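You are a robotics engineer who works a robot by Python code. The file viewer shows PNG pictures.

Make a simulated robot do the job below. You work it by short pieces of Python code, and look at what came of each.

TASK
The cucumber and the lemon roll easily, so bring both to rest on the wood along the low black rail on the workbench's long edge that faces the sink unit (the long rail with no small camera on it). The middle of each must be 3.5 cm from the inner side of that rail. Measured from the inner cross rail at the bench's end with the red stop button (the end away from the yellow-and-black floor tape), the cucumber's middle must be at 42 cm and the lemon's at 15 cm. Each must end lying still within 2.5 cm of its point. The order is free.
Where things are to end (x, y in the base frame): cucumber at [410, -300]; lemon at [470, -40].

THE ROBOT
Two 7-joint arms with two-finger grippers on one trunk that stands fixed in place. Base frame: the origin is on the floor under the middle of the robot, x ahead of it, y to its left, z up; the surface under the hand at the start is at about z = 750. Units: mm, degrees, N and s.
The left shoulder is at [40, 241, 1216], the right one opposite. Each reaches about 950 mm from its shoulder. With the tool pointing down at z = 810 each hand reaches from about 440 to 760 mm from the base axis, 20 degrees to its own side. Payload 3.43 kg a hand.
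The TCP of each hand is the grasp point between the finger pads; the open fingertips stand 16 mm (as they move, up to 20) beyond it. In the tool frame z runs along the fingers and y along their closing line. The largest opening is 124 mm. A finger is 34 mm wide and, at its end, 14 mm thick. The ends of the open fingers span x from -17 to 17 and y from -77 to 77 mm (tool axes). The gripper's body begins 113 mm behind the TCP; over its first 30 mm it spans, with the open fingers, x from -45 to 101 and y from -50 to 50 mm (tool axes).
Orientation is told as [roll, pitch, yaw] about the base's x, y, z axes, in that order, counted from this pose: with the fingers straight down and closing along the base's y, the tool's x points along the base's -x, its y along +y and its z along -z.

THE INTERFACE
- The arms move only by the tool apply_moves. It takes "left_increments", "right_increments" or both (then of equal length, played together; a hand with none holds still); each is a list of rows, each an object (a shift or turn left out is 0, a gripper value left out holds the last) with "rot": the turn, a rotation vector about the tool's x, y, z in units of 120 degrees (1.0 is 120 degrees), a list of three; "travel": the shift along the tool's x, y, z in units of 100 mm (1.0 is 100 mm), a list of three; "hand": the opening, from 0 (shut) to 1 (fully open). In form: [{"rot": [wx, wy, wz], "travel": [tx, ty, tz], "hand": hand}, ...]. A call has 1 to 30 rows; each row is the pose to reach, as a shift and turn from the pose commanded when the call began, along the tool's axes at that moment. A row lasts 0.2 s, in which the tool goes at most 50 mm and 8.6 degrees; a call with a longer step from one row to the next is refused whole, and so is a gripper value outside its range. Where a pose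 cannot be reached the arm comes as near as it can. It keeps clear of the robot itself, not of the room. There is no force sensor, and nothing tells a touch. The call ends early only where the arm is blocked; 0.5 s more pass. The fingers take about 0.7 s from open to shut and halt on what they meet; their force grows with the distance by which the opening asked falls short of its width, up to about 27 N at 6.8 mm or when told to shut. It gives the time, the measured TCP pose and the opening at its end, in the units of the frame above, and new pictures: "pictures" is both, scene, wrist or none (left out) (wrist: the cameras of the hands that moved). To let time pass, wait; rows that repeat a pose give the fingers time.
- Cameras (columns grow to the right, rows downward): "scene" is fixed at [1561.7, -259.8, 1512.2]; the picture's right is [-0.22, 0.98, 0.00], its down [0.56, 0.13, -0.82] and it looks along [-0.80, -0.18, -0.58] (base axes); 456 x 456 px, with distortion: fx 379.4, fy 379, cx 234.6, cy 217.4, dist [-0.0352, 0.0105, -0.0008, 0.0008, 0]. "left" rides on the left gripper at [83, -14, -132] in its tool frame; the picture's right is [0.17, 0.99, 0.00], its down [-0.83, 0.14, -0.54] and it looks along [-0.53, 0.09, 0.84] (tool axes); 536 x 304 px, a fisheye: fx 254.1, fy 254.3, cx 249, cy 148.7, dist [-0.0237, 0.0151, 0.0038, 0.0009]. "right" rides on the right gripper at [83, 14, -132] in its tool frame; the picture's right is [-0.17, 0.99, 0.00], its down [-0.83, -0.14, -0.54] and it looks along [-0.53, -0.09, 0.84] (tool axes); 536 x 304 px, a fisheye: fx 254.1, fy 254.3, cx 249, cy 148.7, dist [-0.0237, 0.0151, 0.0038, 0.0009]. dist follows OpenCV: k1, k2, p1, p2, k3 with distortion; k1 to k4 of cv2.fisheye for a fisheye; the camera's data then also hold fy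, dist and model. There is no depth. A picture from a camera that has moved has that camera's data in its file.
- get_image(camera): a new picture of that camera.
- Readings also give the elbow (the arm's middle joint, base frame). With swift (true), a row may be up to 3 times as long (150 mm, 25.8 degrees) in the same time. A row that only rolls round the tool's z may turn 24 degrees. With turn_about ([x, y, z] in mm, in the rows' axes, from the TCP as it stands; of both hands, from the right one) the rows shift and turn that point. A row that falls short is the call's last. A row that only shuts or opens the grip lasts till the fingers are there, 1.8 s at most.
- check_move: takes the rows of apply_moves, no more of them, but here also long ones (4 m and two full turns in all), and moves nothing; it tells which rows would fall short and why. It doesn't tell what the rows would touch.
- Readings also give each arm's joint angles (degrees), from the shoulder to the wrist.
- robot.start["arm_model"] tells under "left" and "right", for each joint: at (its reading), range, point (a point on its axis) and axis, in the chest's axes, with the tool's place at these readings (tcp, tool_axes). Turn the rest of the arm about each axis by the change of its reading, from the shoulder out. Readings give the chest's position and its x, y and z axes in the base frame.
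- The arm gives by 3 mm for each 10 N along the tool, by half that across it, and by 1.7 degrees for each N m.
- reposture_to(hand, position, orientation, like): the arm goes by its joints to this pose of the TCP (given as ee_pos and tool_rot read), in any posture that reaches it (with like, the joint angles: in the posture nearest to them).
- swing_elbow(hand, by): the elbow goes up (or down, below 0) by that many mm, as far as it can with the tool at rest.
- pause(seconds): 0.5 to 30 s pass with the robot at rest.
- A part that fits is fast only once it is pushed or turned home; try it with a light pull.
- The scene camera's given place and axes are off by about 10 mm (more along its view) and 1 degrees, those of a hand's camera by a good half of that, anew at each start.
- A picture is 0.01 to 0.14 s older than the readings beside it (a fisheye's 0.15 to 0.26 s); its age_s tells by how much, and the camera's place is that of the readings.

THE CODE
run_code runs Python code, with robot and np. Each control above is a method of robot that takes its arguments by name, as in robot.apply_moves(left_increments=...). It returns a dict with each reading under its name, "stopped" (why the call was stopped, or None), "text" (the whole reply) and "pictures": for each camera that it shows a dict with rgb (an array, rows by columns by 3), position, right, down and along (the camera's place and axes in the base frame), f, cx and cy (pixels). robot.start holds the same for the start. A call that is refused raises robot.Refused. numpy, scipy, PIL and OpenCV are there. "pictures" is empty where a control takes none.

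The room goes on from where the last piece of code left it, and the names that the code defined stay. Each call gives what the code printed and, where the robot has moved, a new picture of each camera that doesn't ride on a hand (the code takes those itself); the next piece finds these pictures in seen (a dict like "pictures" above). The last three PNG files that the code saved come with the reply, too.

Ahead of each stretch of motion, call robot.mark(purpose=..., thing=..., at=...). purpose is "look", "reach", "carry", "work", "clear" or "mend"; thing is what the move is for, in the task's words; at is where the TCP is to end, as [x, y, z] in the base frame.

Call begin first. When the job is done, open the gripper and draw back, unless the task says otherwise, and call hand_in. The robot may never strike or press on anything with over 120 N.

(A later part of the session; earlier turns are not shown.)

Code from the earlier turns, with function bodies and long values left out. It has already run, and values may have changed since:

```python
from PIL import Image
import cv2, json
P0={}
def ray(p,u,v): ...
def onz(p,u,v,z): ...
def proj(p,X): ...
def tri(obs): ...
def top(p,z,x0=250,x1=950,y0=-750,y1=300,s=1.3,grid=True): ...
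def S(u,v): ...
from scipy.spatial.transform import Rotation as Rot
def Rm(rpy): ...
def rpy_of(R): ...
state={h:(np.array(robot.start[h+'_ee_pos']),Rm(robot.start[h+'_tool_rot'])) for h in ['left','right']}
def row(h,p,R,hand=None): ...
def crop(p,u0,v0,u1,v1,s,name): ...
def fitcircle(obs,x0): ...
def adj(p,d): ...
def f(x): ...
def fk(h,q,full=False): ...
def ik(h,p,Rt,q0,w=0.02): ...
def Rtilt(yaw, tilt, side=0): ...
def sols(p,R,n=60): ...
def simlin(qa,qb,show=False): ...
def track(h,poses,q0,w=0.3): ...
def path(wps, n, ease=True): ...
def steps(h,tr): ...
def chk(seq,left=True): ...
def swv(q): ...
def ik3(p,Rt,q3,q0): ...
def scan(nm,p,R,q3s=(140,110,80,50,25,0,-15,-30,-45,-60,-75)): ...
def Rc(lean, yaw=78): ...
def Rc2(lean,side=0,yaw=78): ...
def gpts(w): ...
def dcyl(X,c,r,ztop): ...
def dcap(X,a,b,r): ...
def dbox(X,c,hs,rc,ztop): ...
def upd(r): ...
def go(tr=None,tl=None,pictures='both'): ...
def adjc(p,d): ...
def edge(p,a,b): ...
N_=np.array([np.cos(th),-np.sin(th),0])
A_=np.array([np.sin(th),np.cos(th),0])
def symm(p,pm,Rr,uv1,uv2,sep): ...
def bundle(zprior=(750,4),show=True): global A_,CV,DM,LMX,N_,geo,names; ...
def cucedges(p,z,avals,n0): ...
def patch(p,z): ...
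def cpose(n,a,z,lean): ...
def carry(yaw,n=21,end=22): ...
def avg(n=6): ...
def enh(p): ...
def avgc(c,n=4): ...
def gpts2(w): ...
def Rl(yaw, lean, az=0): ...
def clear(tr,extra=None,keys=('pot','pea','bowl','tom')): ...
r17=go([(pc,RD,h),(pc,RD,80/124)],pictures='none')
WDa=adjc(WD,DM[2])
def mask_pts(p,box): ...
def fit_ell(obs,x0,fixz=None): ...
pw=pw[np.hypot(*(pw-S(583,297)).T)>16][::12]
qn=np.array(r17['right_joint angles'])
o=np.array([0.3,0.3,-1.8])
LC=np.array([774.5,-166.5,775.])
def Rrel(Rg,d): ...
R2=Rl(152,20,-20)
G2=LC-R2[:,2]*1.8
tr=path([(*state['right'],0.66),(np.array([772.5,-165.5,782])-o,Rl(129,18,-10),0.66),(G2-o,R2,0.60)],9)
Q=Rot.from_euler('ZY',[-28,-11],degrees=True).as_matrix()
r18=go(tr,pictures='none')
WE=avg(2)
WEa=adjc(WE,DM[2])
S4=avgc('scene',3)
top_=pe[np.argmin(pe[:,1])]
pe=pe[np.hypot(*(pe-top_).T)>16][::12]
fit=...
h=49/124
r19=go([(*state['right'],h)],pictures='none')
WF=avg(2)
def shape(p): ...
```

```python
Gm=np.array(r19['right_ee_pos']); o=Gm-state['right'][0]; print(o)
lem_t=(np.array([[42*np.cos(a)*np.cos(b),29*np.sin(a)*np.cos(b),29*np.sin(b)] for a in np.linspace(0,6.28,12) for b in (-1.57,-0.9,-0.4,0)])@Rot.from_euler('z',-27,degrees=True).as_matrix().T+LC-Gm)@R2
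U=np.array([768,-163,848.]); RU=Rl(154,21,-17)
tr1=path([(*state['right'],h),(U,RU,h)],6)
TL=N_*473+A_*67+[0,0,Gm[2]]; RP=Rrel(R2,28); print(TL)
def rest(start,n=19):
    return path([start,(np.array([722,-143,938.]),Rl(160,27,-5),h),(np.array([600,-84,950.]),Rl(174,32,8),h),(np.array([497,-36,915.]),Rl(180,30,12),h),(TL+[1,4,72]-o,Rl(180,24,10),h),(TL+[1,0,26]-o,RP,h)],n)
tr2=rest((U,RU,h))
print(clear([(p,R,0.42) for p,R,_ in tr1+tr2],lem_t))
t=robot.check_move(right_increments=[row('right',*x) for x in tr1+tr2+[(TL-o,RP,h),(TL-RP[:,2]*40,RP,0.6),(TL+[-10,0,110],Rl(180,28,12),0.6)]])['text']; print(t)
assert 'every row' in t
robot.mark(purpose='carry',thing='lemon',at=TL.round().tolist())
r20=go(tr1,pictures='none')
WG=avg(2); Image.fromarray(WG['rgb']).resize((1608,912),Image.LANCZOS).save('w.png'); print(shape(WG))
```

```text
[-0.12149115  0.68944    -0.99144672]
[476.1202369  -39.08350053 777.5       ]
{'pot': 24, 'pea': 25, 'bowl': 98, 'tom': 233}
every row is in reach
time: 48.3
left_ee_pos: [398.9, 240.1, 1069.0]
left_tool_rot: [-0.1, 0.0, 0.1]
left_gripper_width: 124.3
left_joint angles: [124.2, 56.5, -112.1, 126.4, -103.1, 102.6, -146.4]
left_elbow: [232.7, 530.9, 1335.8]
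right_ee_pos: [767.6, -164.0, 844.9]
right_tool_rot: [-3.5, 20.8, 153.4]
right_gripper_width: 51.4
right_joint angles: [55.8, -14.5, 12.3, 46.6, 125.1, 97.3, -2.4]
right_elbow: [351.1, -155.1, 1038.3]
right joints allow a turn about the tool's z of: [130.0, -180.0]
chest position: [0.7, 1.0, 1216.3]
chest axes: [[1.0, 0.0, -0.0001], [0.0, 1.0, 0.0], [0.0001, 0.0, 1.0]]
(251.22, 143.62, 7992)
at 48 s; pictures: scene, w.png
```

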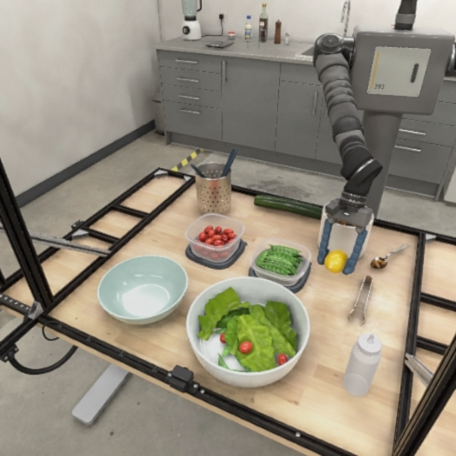

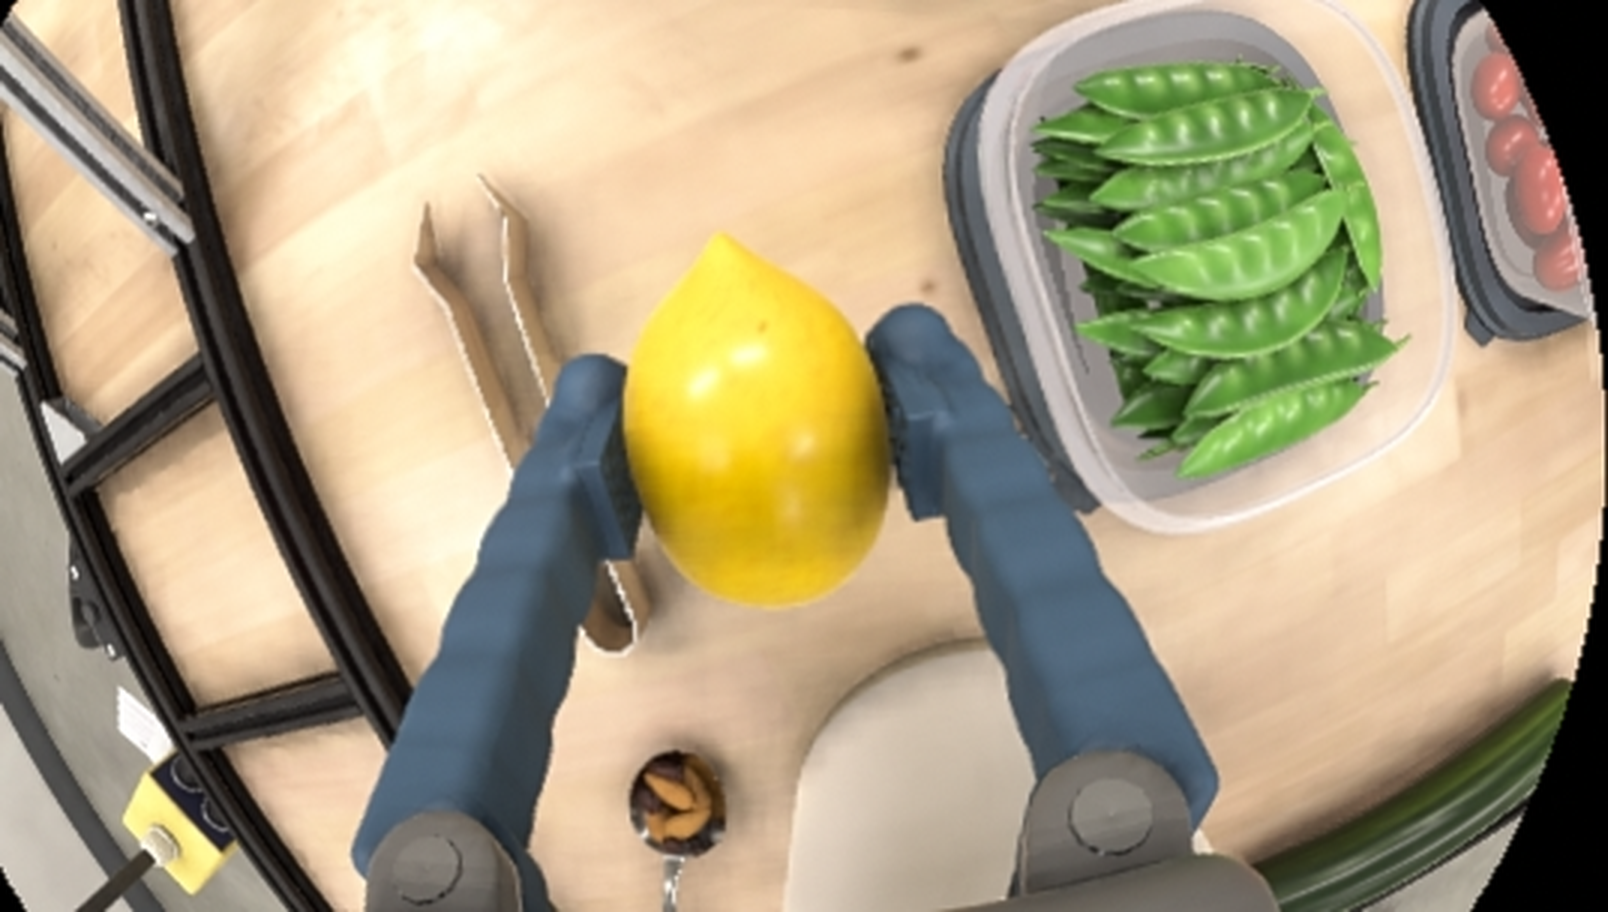

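```python
tr2=rest((*state['right'],h),17)
print(steps('right',tr2),clear([(p+[0,0,-3],R,0.42) for p,R,_ in tr2],lem_t))
r21=go(tr2,pictures='none')
WH=avg(2); Image.fromarray(WH['rgb']).resize((1608,912),Image.LANCZOS).save('w.png'); print(shape(WH))
```

```text
(np.float64(37.2), np.float64(3.5)) {'pot': 21, 'pea': 49, 'bowl': 108, 'tom': 242}
time: 52.1
left_ee_pos: [399.0, 240.1, 1069.0]
left_tool_rot: [-0.1, 0.0, 0.1]
left_gripper_width: 124.3
left_joint angles: [124.2, 56.5, -112.1, 126.4, -103.1, 102.6, -146.4]
left_elbow: [232.7, 530.9, 1335.8]
right_ee_pos: [476.0, -38.3, 802.1]
right_tool_rot: [-2.7, 19.5, 179.7]
right_gripper_width: 51.4
right_joint angles: [11.5, -6.4, -27.6, 112.3, 121.8, 135.7, -26.1]
right_elbow: [138.2, -188.2, 866.0]
right joints allow a turn about the tool's z of: [0.0, -190.0]
chest position: [0.7, 1.0, 1216.3]
chest axes: [[1.0, 0.0, -0.0001], [0.0, 1.0, 0.0], [0.0001, 0.0, 1.0]]
(250.5, 143.78, 7877)
at 52 s; pictures: scene, w.png
```

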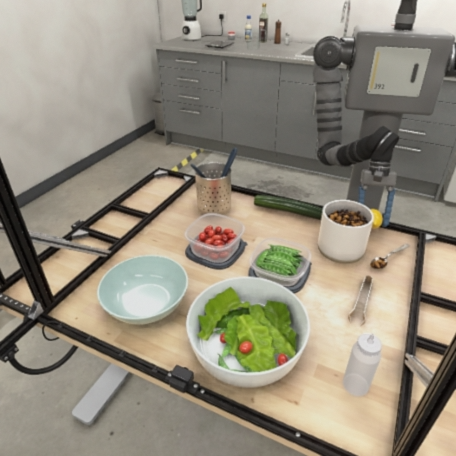

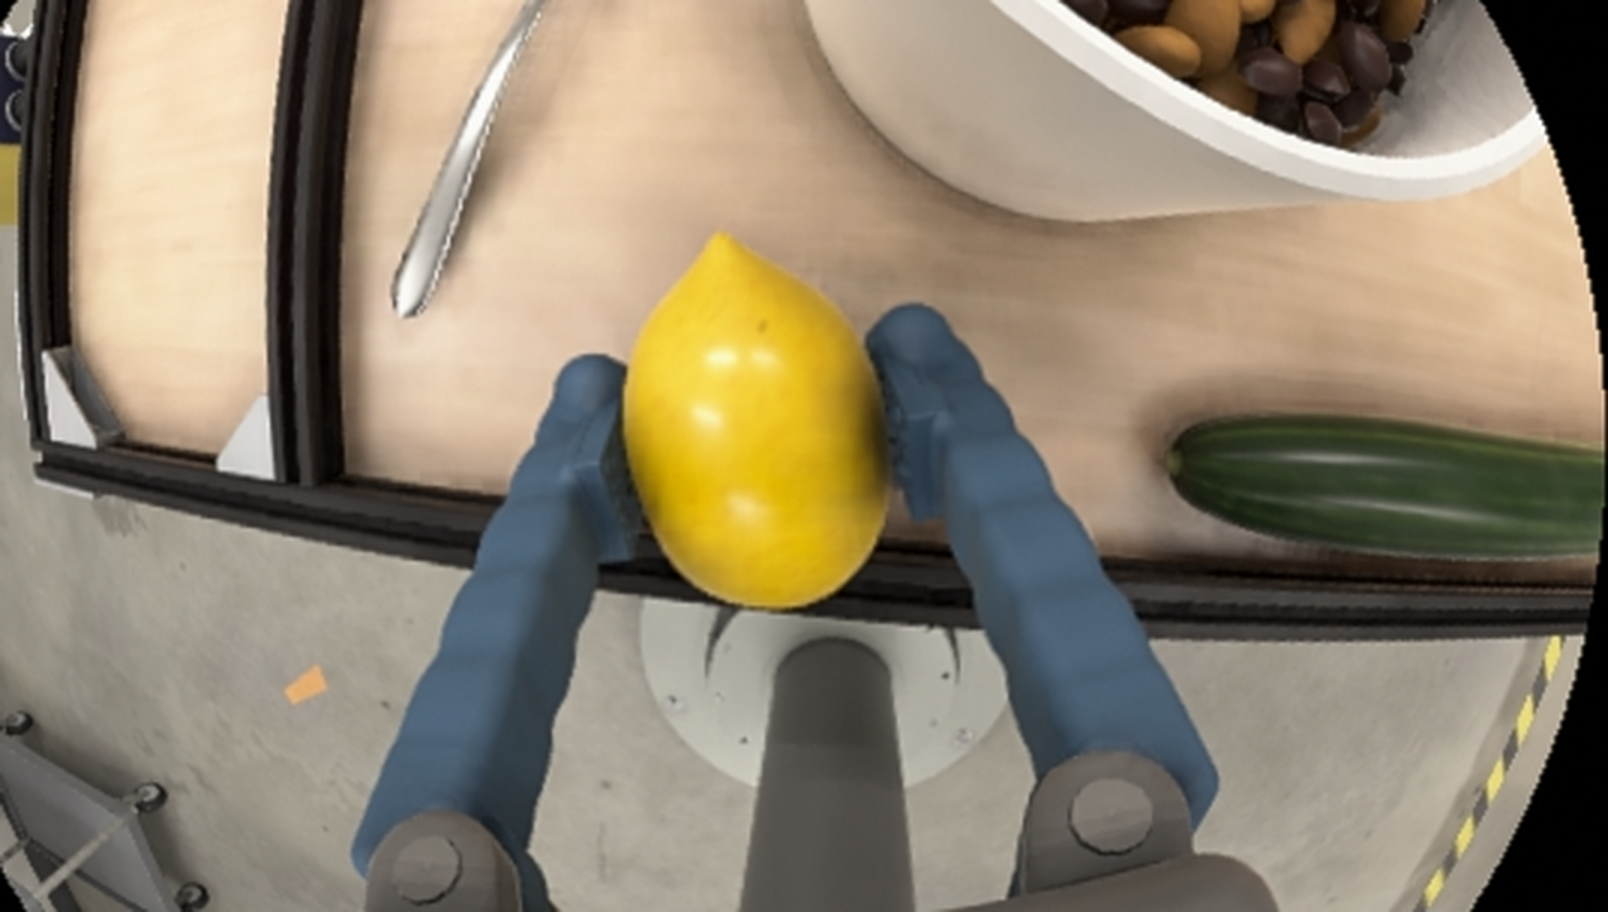

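```python
WHa=adjc(WH,DM[2])
print('rail n',[round(onz(WHa,*edge(WH,(u,v-8),(u,v+5)),746)@N_,1) for u,v in [(125,161),(150,165),(160,166),(355,186),(375,188)]])
print('cross a',[round(onz(WHa,*edge(WH,(u+8,v),(u-5,v)),746)@A_,1) for u,v in [(119,15),(115,50),(113,90),(113,130),(114,150)]])
Pm=np.array(r21['right_ee_pos']); o=Pm-state['right'][0]; print(o)
Lc=Pm+Rm(r21['right_tool_rot'])@np.array([0.6,0,2.3]); print('lemon n,a',Lc@N_,Lc@A_)
p0=state['right'][0]; dv=np.array([0,0,776.8-Pm[2]])+N_*(473.8-Lc@N_)+A_*(66.5-Lc@A_); print(dv)
r22=go([(p0+dv*t,RP,h) for t in (0.3,0.62,0.86,1.0)],pictures='none')
WI=avg(2); Image.fromarray(WI['rgb']).resize((1608,912),Image.LANCZOS).save('w.png'); print(shape(WI))
L3=avgc('left',3); crop(L3,40,30,170,140,8,'c1.png')
```

```text
rail n [np.float64(433.1), np.float64(432.5), np.float64(432.1), np.float64(432.3), np.float64(431.7)]
cross a [np.float64(214.5), np.float64(215.0), np.float64(214.6), np.float64(214.8), np.float64(214.8)]
[-1.24172805  1.47294052 -2.39144672]
lemon n,a 473.98750908632996 68.13079638669221
[ -0.54293332  -1.54915458 -25.3       ]
time: 53.3
left_ee_pos: [398.8, 240.1, 1069.0]
left_tool_rot: [-0.1, 0.0, 0.1]
left_gripper_width: 124.3
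left_joint angles: [124.2, 56.5, -112.1, 126.4, -103.1, 102.6, -146.4]
left_elbow: [232.7, 530.9, 1335.8]
right_ee_pos: [476.6, -42.3, 778.4]
right_tool_rot: [-2.7, 19.5, 179.7]
right_gripper_width: 51.4
right_joint angles: [8.6, -7.5, -25.6, 110.2, 125.1, 128.0, -23.3]
right_elbow: [121.5, -178.3, 863.7]
right joints allow a turn about the tool's z of: [0.0, -190.0]
chest position: [0.6, 1.0, 1216.3]
chest axes: [[1.0, 0.0, 0.0], [0.0, 1.0, 0.0], [0.0, 0.0, 1.0]]
(249.96, 143.46, 7757)
at 53 s; pictures: scene, w.png, c1.png
```

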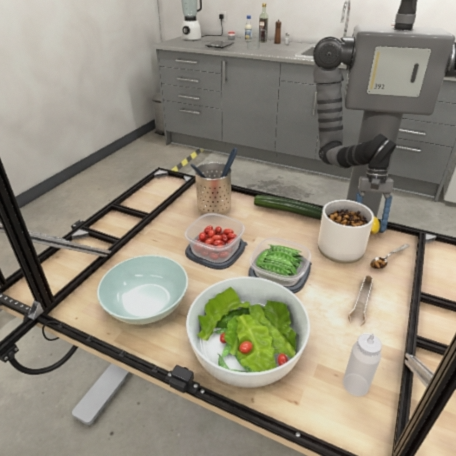

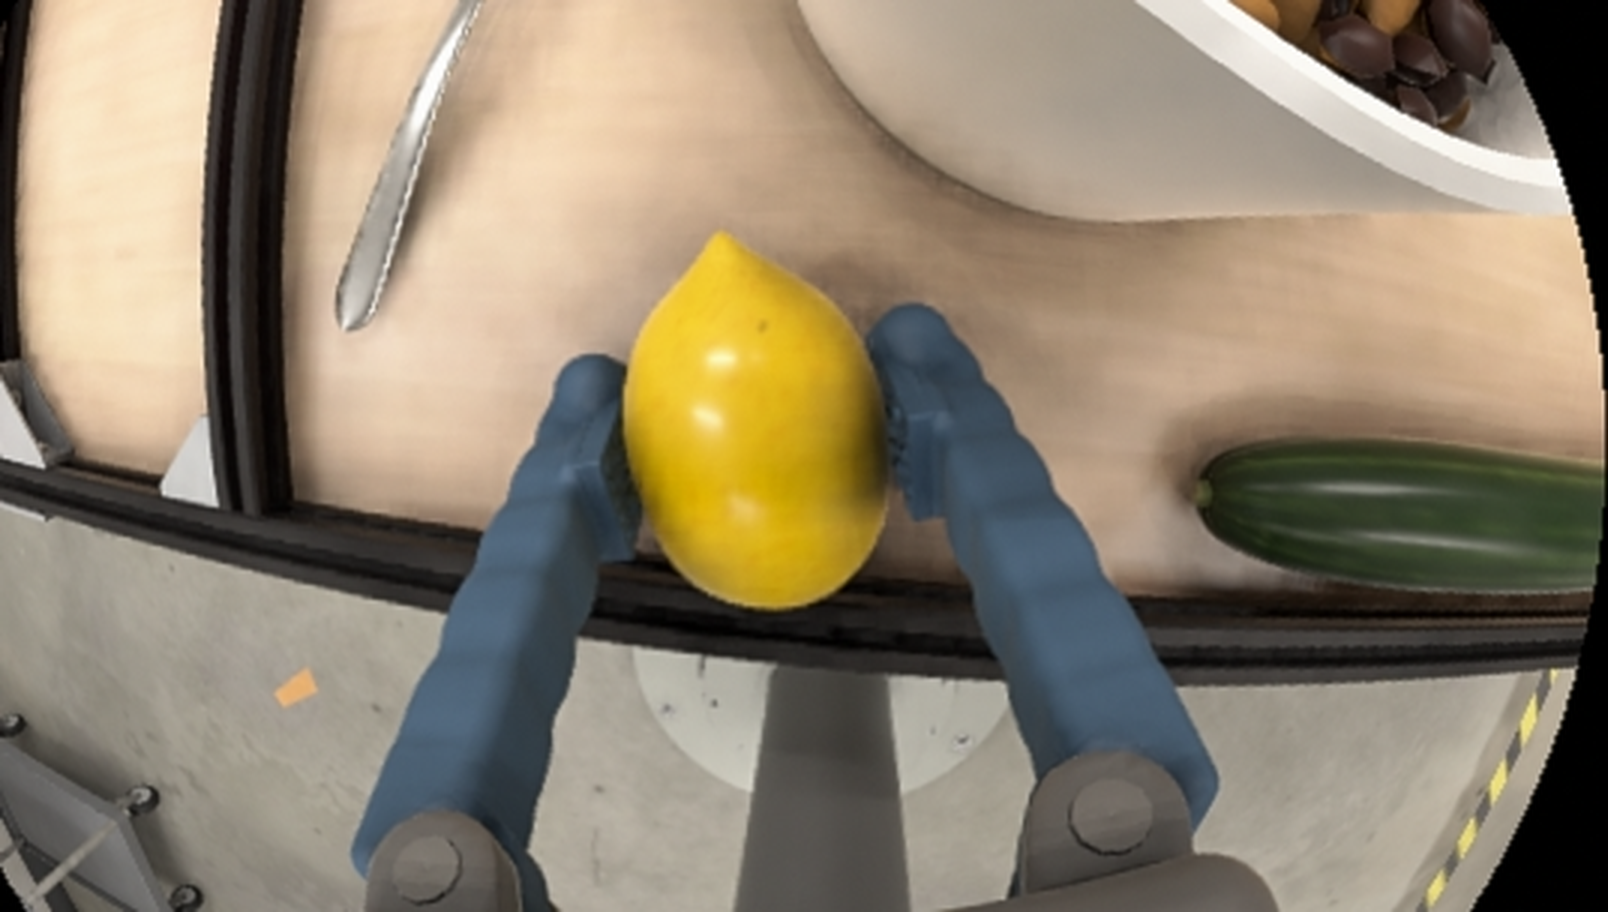

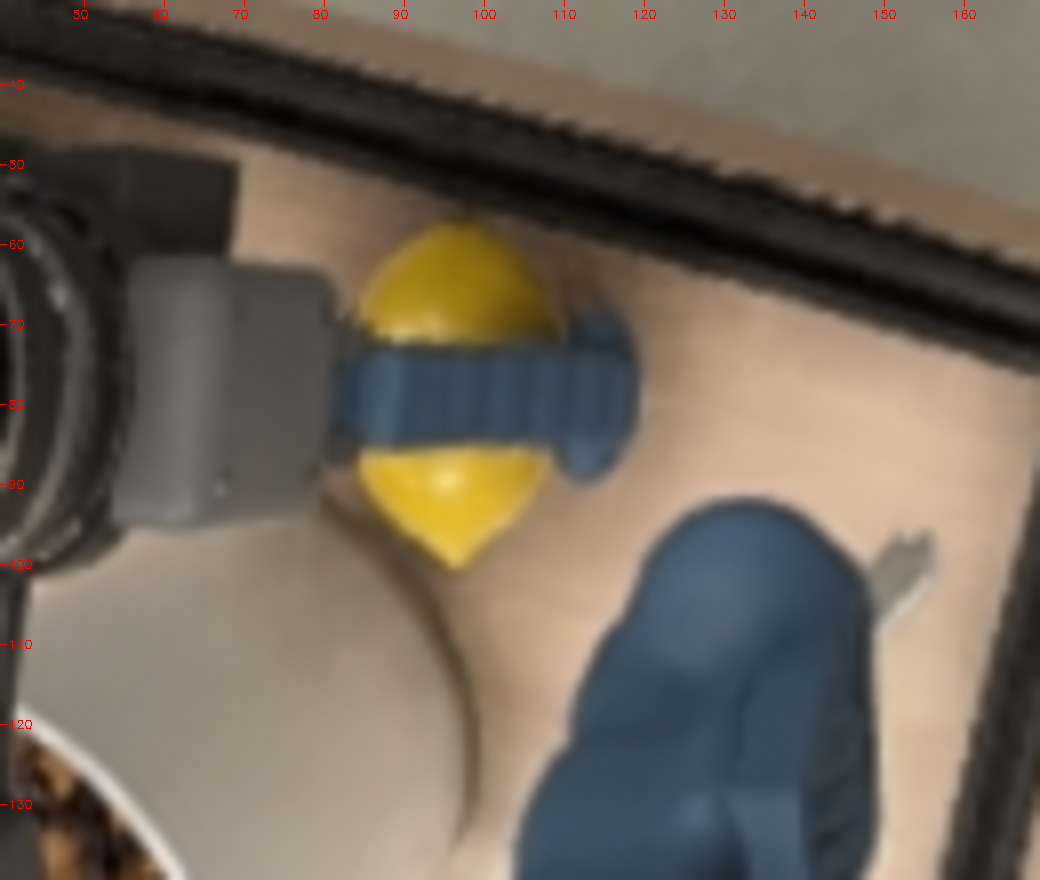

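```python
pc=state['right'][0]+np.array([0,0.5,-1.6])
robot.mark(purpose='clear',thing='lemon',at=[462,-40,890])
r23=go([(pc,RP,h),(pc,RP,58/124),(pc,RP,68/124)],pictures='none')
WJ=avg(2); Image.fromarray(WJ['rgb']).resize((1608,912),Image.LANCZOS).save('w.png'); print(shape(WJ))
L3=avgc('left',3); crop(L3,40,30,170,140,8,'c1.png')
```

```text
time: 54.2
left_ee_pos: [398.9, 240.1, 1069.1]
left_tool_rot: [-0.1, 0.0, 0.1]
left_gripper_width: 124.3
left_joint angles: [124.2, 56.5, -112.1, 126.4, -103.1, 102.6, -146.4]
left_elbow: [232.7, 530.9, 1335.8]
right_ee_pos: [476.9, -41.9, 776.7]
right_tool_rot: [-2.8, 19.6, 179.6]
right_gripper_width: 67.7
right_joint angles: [8.5, -7.5, -25.6, 110.2, 125.3, 127.6, -23.2]
right_elbow: [119.7, -178.5, 863.3]
right joints allow a turn about the tool's z of: [0.0, -190.0]
chest position: [0.6, 1.0, 1216.3]
chest axes: [[1.0, 0.0, 0.0], [0.0, 1.0, 0.0], [0.0, 0.0, 1.0]]
(249.87, 143.6, 8039)
at 54 s; pictures: scene, w.png, c1.png
```

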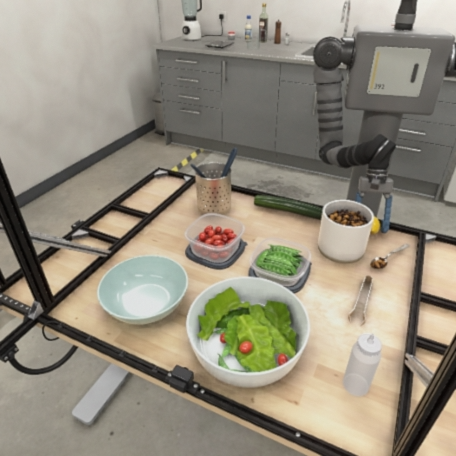

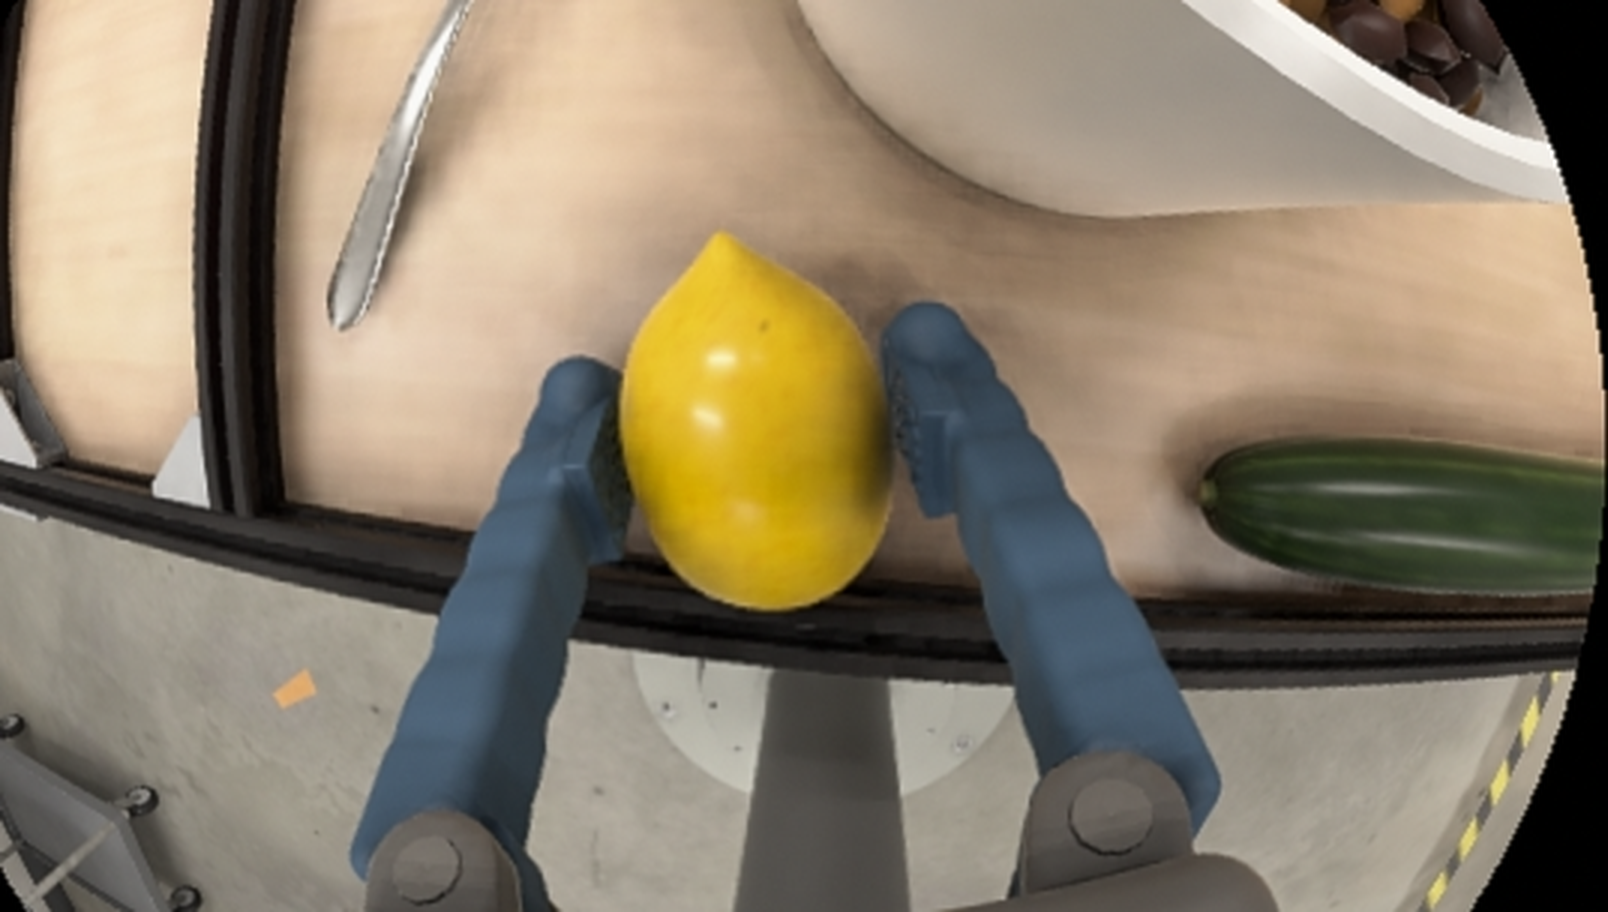

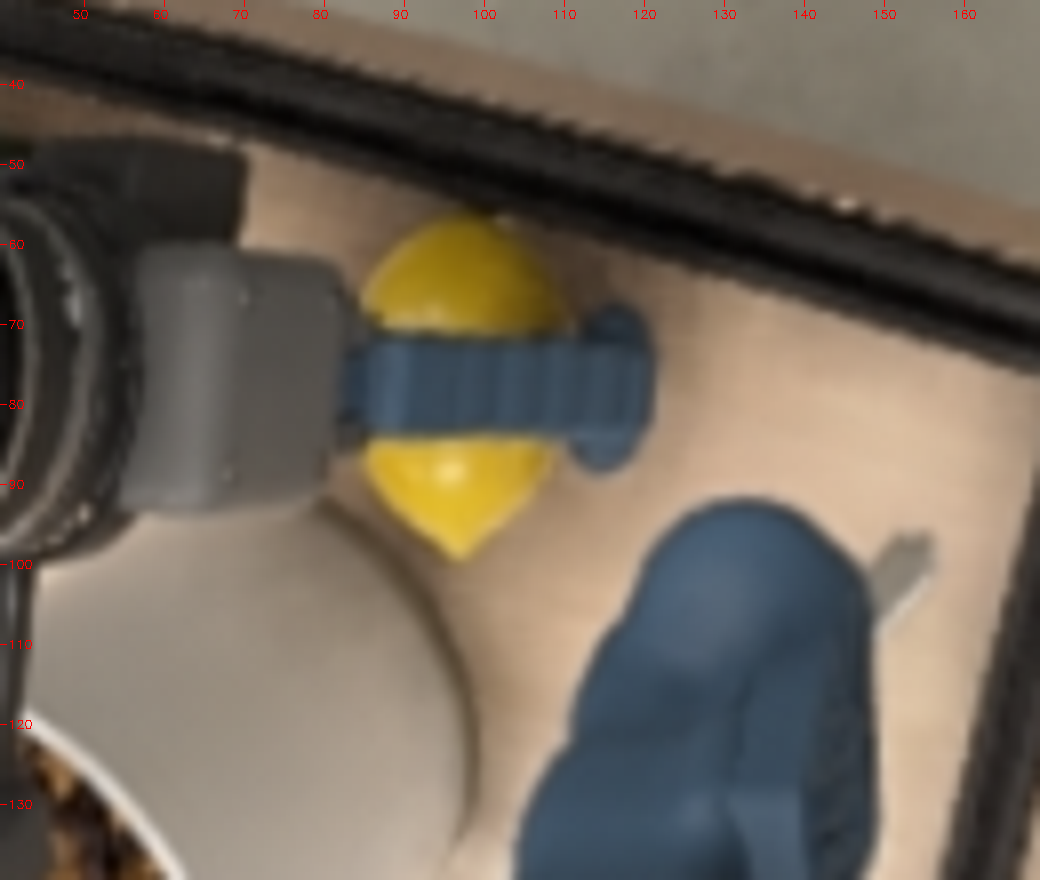

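```python
p0=state['right'][0]
ok=None
for E,RE in [(np.array([476,-24,915.]),Rl(180,32,22)),(np.array([482,-26,910.]),Rl(180,31,20)),(np.array([485,-30,900.]),Rl(180,30,18))]:
    tr=path([(p0,RP,0.6),(p0+[-4,0,45],Rl(180,22,10),0.66),(E,RE,0.7)],8)
    t=robot.check_move(right_increments=[row('right',*x) for x in tr])['text']; cl=clear(tr,keys=('pot',)); print(steps('right',tr),cl,t)
    if 'every row' in t and cl['pot']>=15: ok=tr; break
if ok:
    robot.mark(purpose='clear',thing='lemon',at=E.tolist())
    r24=go(ok,pictures='none')
    WK=avg(2); Image.fromarray(WK['rgb']).resize((1608,912),Image.LANCZOS).save('w.png')
    WKa=adjc(WK,DM[2]); Image.fromarray(top(WKa,772,x0=330,x1=680,y0=-480,y1=180,s=2.2)).save('t1.png')
```

```text
(np.float64(24.8), np.float64(3.0)) {'pot': 22} every row is in reach
time: 56.2
left_ee_pos: [398.8, 240.1, 1069.0]
left_tool_rot: [-0.1, 0.0, 0.1]
left_gripper_width: 124.3
left_joint angles: [124.2, 56.5, -112.1, 126.4, -103.1, 102.6, -146.4]
left_elbow: [232.7, 530.9, 1335.8]
right_ee_pos: [476.4, -22.5, 913.2]
right_tool_rot: [-13.1, 29.3, 176.3]
right_gripper_width: 85.6
right_joint angles: [16.0, -5.7, -28.6, 126.4, 120.3, 145.5, -29.2]
right_elbow: [168.5, -186.9, 873.3]
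right joints allow a turn about the tool's z of: [0.0, -200.0]
chest position: [0.6, 1.0, 1216.3]
chest axes: [[1.0, 0.0, 0.0], [0.0, 1.0, 0.0], [0.0, 0.0, 1.0]]
at 56 s; pictures: scene, w.png, t1.png
```

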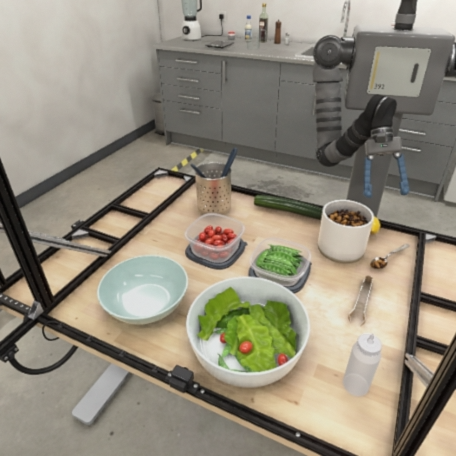

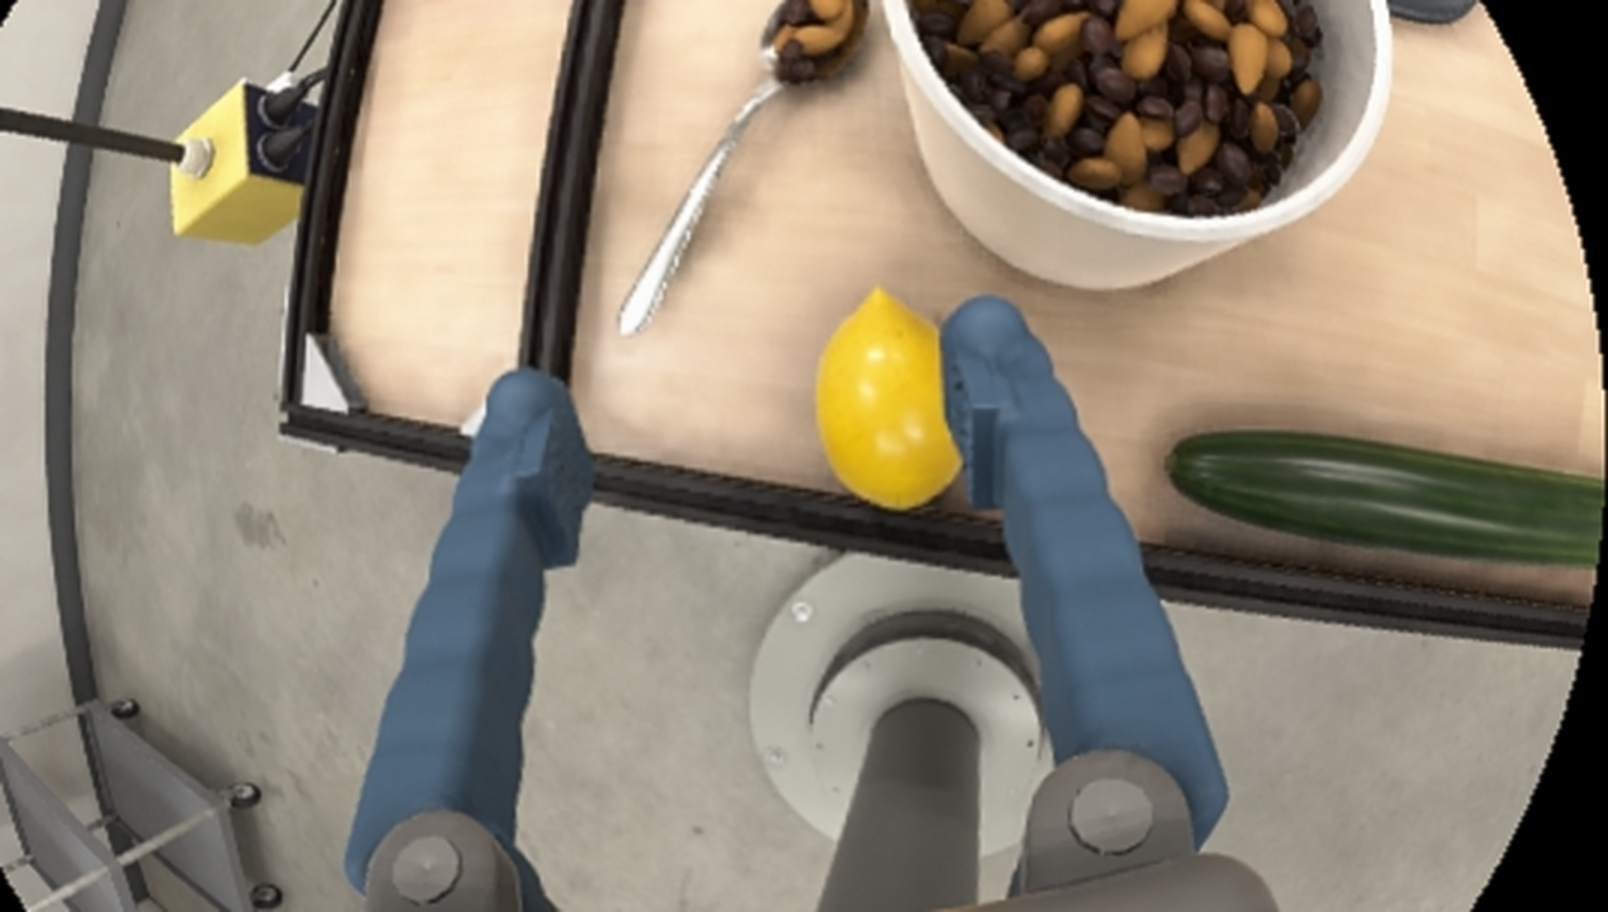

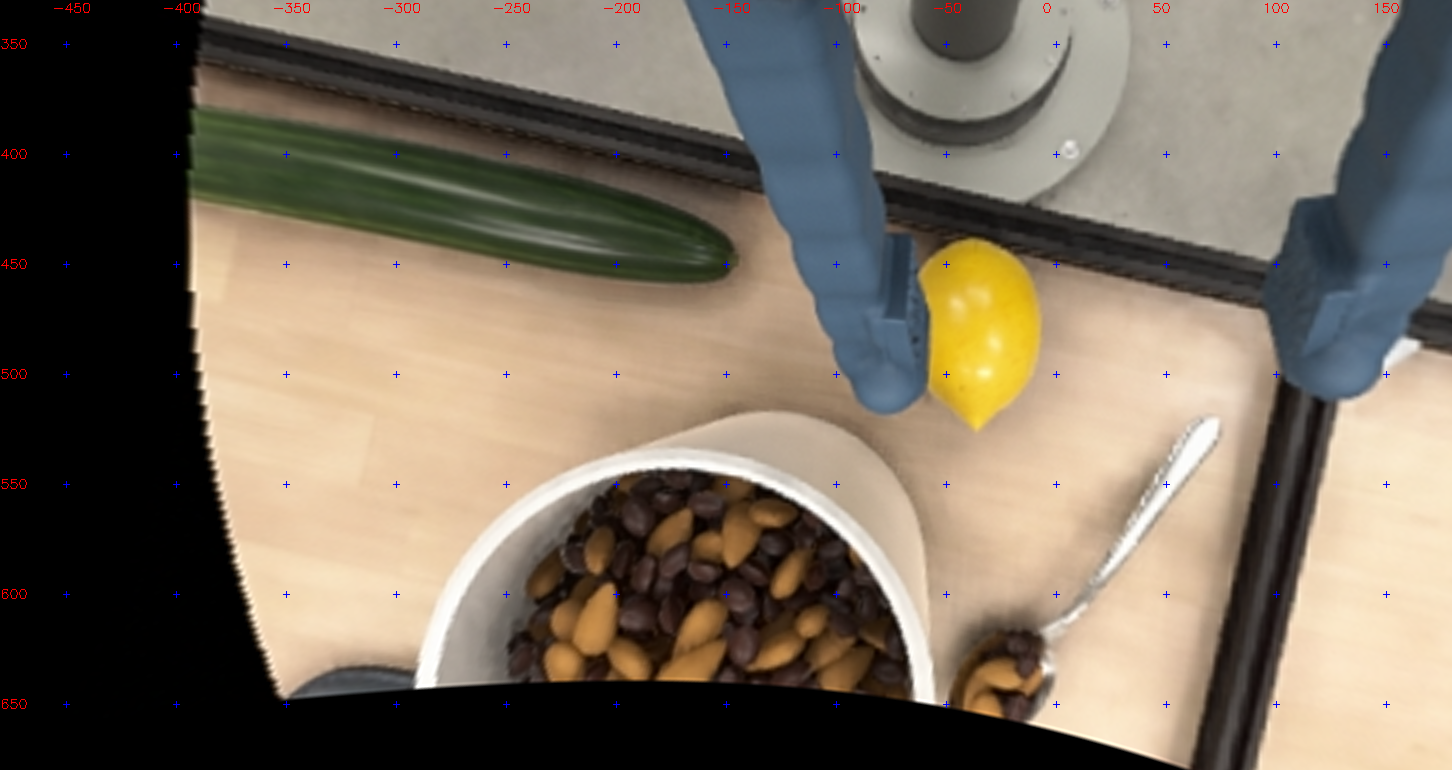

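```python
robot.pause(seconds=1.5)
WL=avg(3); WLa=adjc(WL,DM[2]); S5=avgc('scene',4); S5a=adjc(S5,DM[0]); L5=avgc('left',2)
def cen_(p,box):
    m=cv2.moments(mask_pts(p,box).astype(np.float32)); return np.array([m['m10']/m['m00'],m['m01']/m['m00']])
print('lemon px',cen_(WK,(265,90,325,175)).round(1),cen_(WL,(265,90,325,175)).round(1))
nr=np.mean([onz(WLa,*edge(WL,(u,v-8),(u,v+5)),746)@N_ for u,v in [(215,152),(240,157),(265,161),(390,182),(420,187)]])
ac=np.mean([onz(WLa,*edge(WL,(u+8,v),(u-5,v)),746)@A_ for u,v in [(205,15),(199,50),(194,85),(191,115)]])
print('rail',round(nr,1),'cross',round(ac,1))
tipL=onz(WLa,*S(879,288),783); st=onz(WLa,*S(899,509),772); mid=(tipL+st)/2
print('lemon',mid.round(),'from rail',round(mid@N_-nr),'from cross',round(ac-mid@A_))
e1=onz(WLa,*S(1165,463),762); o_,d_=ray(S5a,253.8,200.3); t=(478-o_@N_)/(d_@N_); e2=o_+t*d_
am=(e1@A_+e2@A_)/2; nm=cucedges(WLa,768,[round(am)],485)[0][1]
print('cucumber',(am*A_+nm*N_).round(),'from rail',round(nm-nr),'from cross',round(ac-am),cucedges(WKa,768,[round(am)],485))
Image.fromarray(np.hstack([cv2.resize(P0['scene']['rgb'][130:420,80:440],None,fx=2.3,fy=2.3,interpolation=cv2.INTER_CUBIC),cv2.resize(S5['rgb'][130:420,80:440],None,fx=2.3,fy=2.3,interpolation=cv2.INTER_CUBIC)])).save('c1.png')
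d=np.abs(S5['rgb'].astype(float)-P0['scene']['rgb']).mean(2)
Image.fromarray(np.clip(d*4,0,255).astype(np.uint8)).resize((912,912)).save('d.png')
crop(L5,20,0,200,150,6,'c2.png')
```

```text
lemon px [294.9 135.1] [296.4 135.8]
rail 433.5 cross 219.0
lemon [481. -38. 778.] from rail 44 from cross 149
cucumber [ 416. -296.    0.] from rail 37 from cross 415 [(-197, np.float64(470.5), np.float64(43.5))]
at 58 s; pictures: scene, c1.png, d.png, c2.png
```

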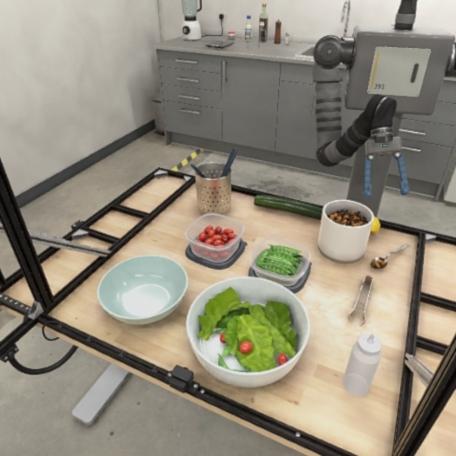

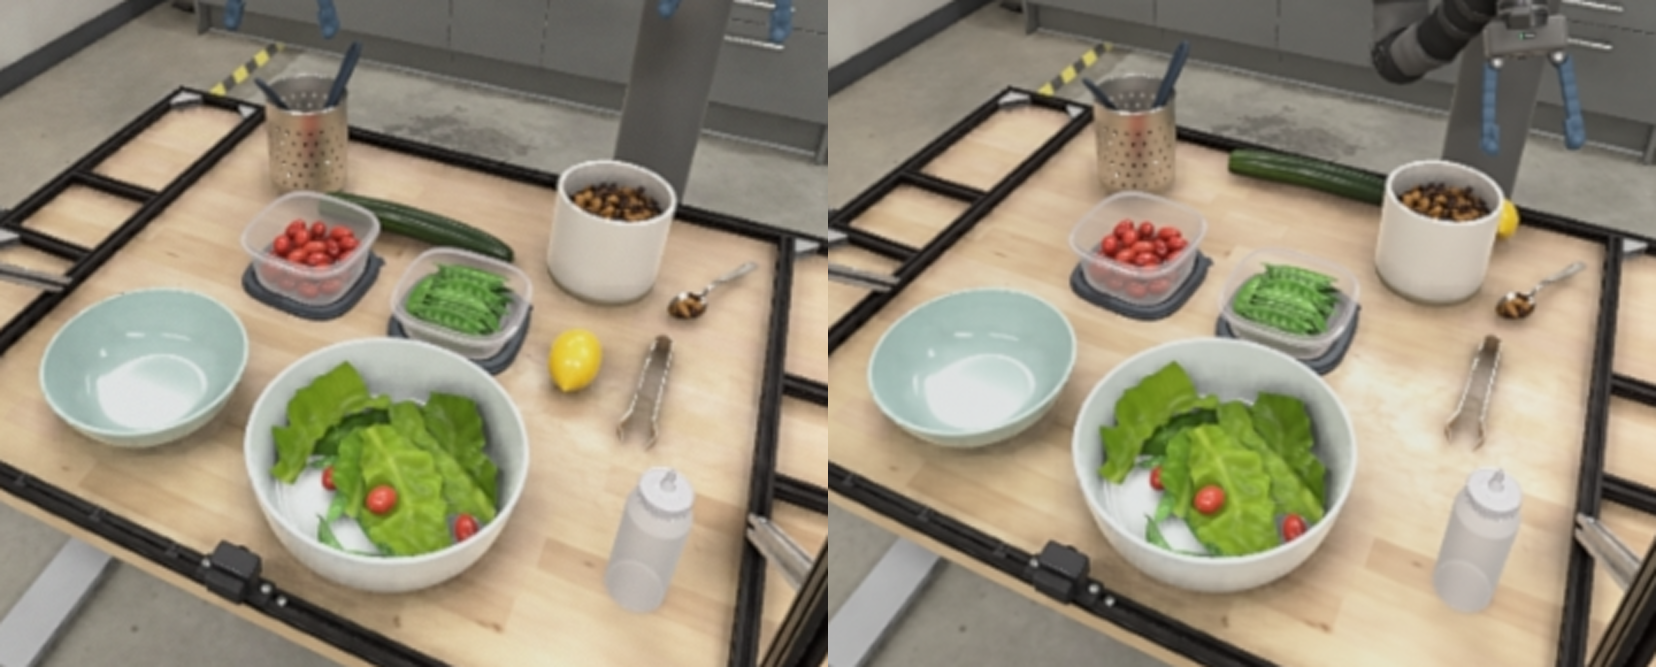

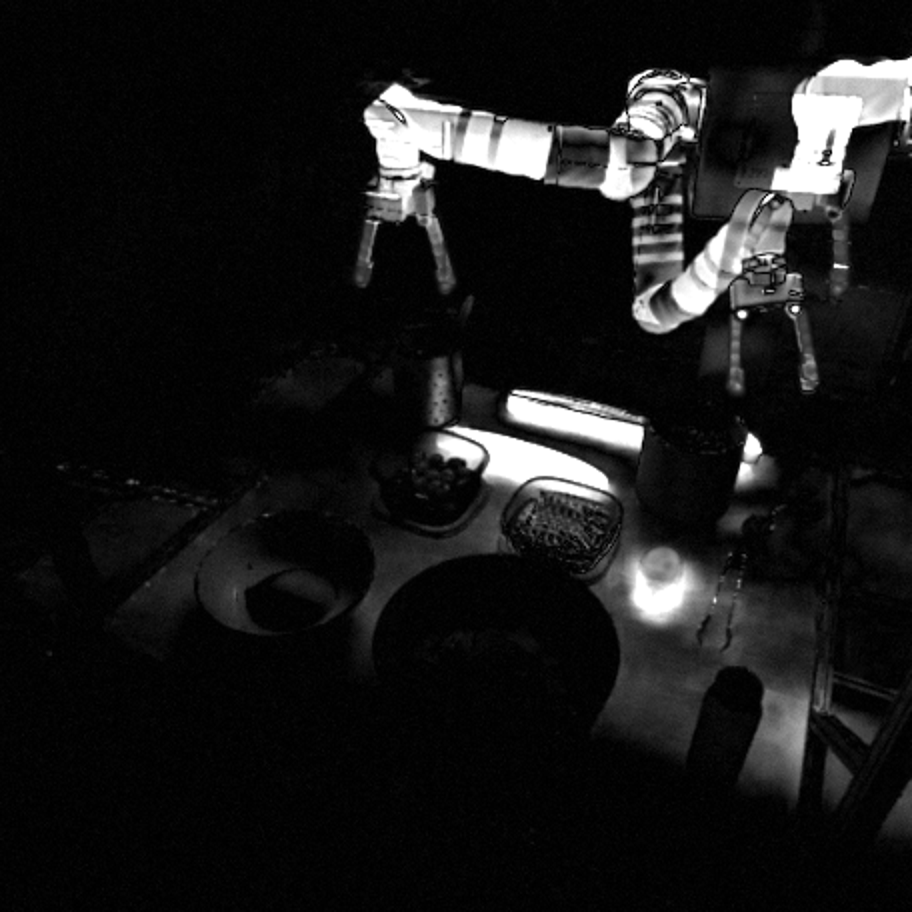

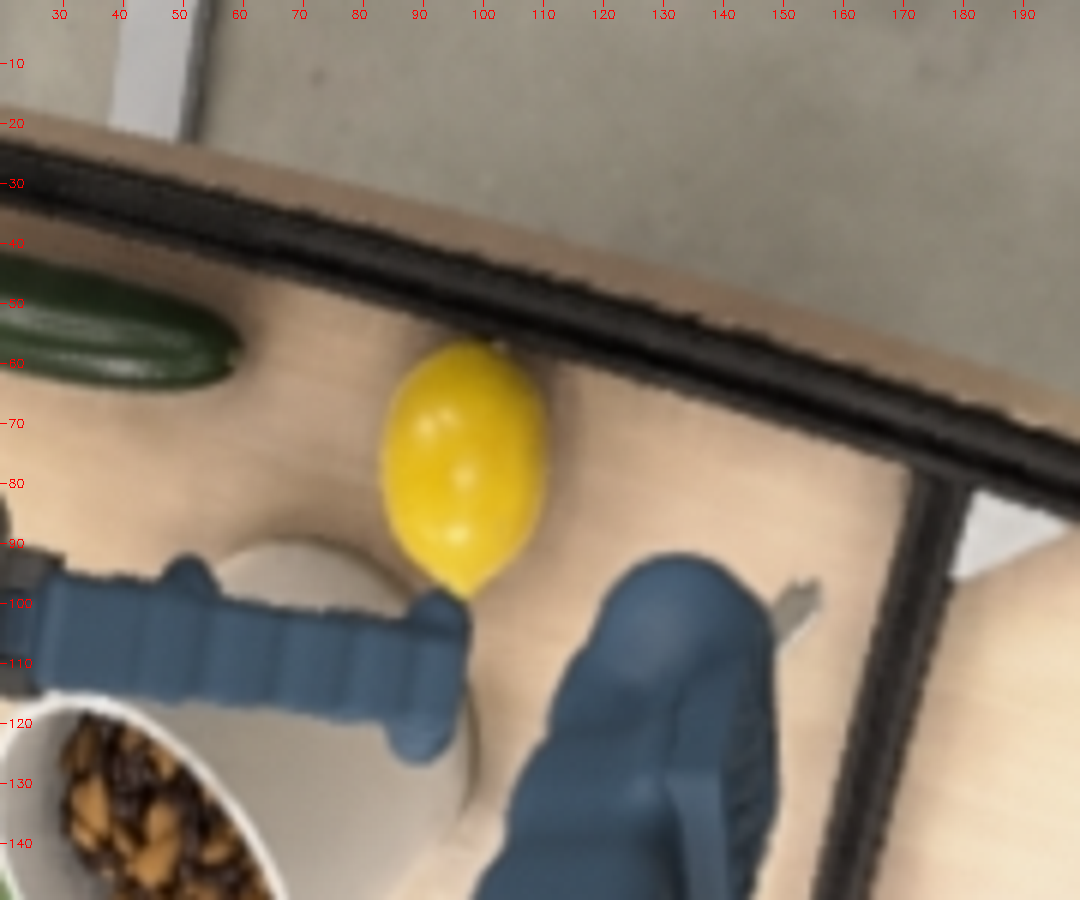

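Request:
hand_in()

```text
Handed in.
```

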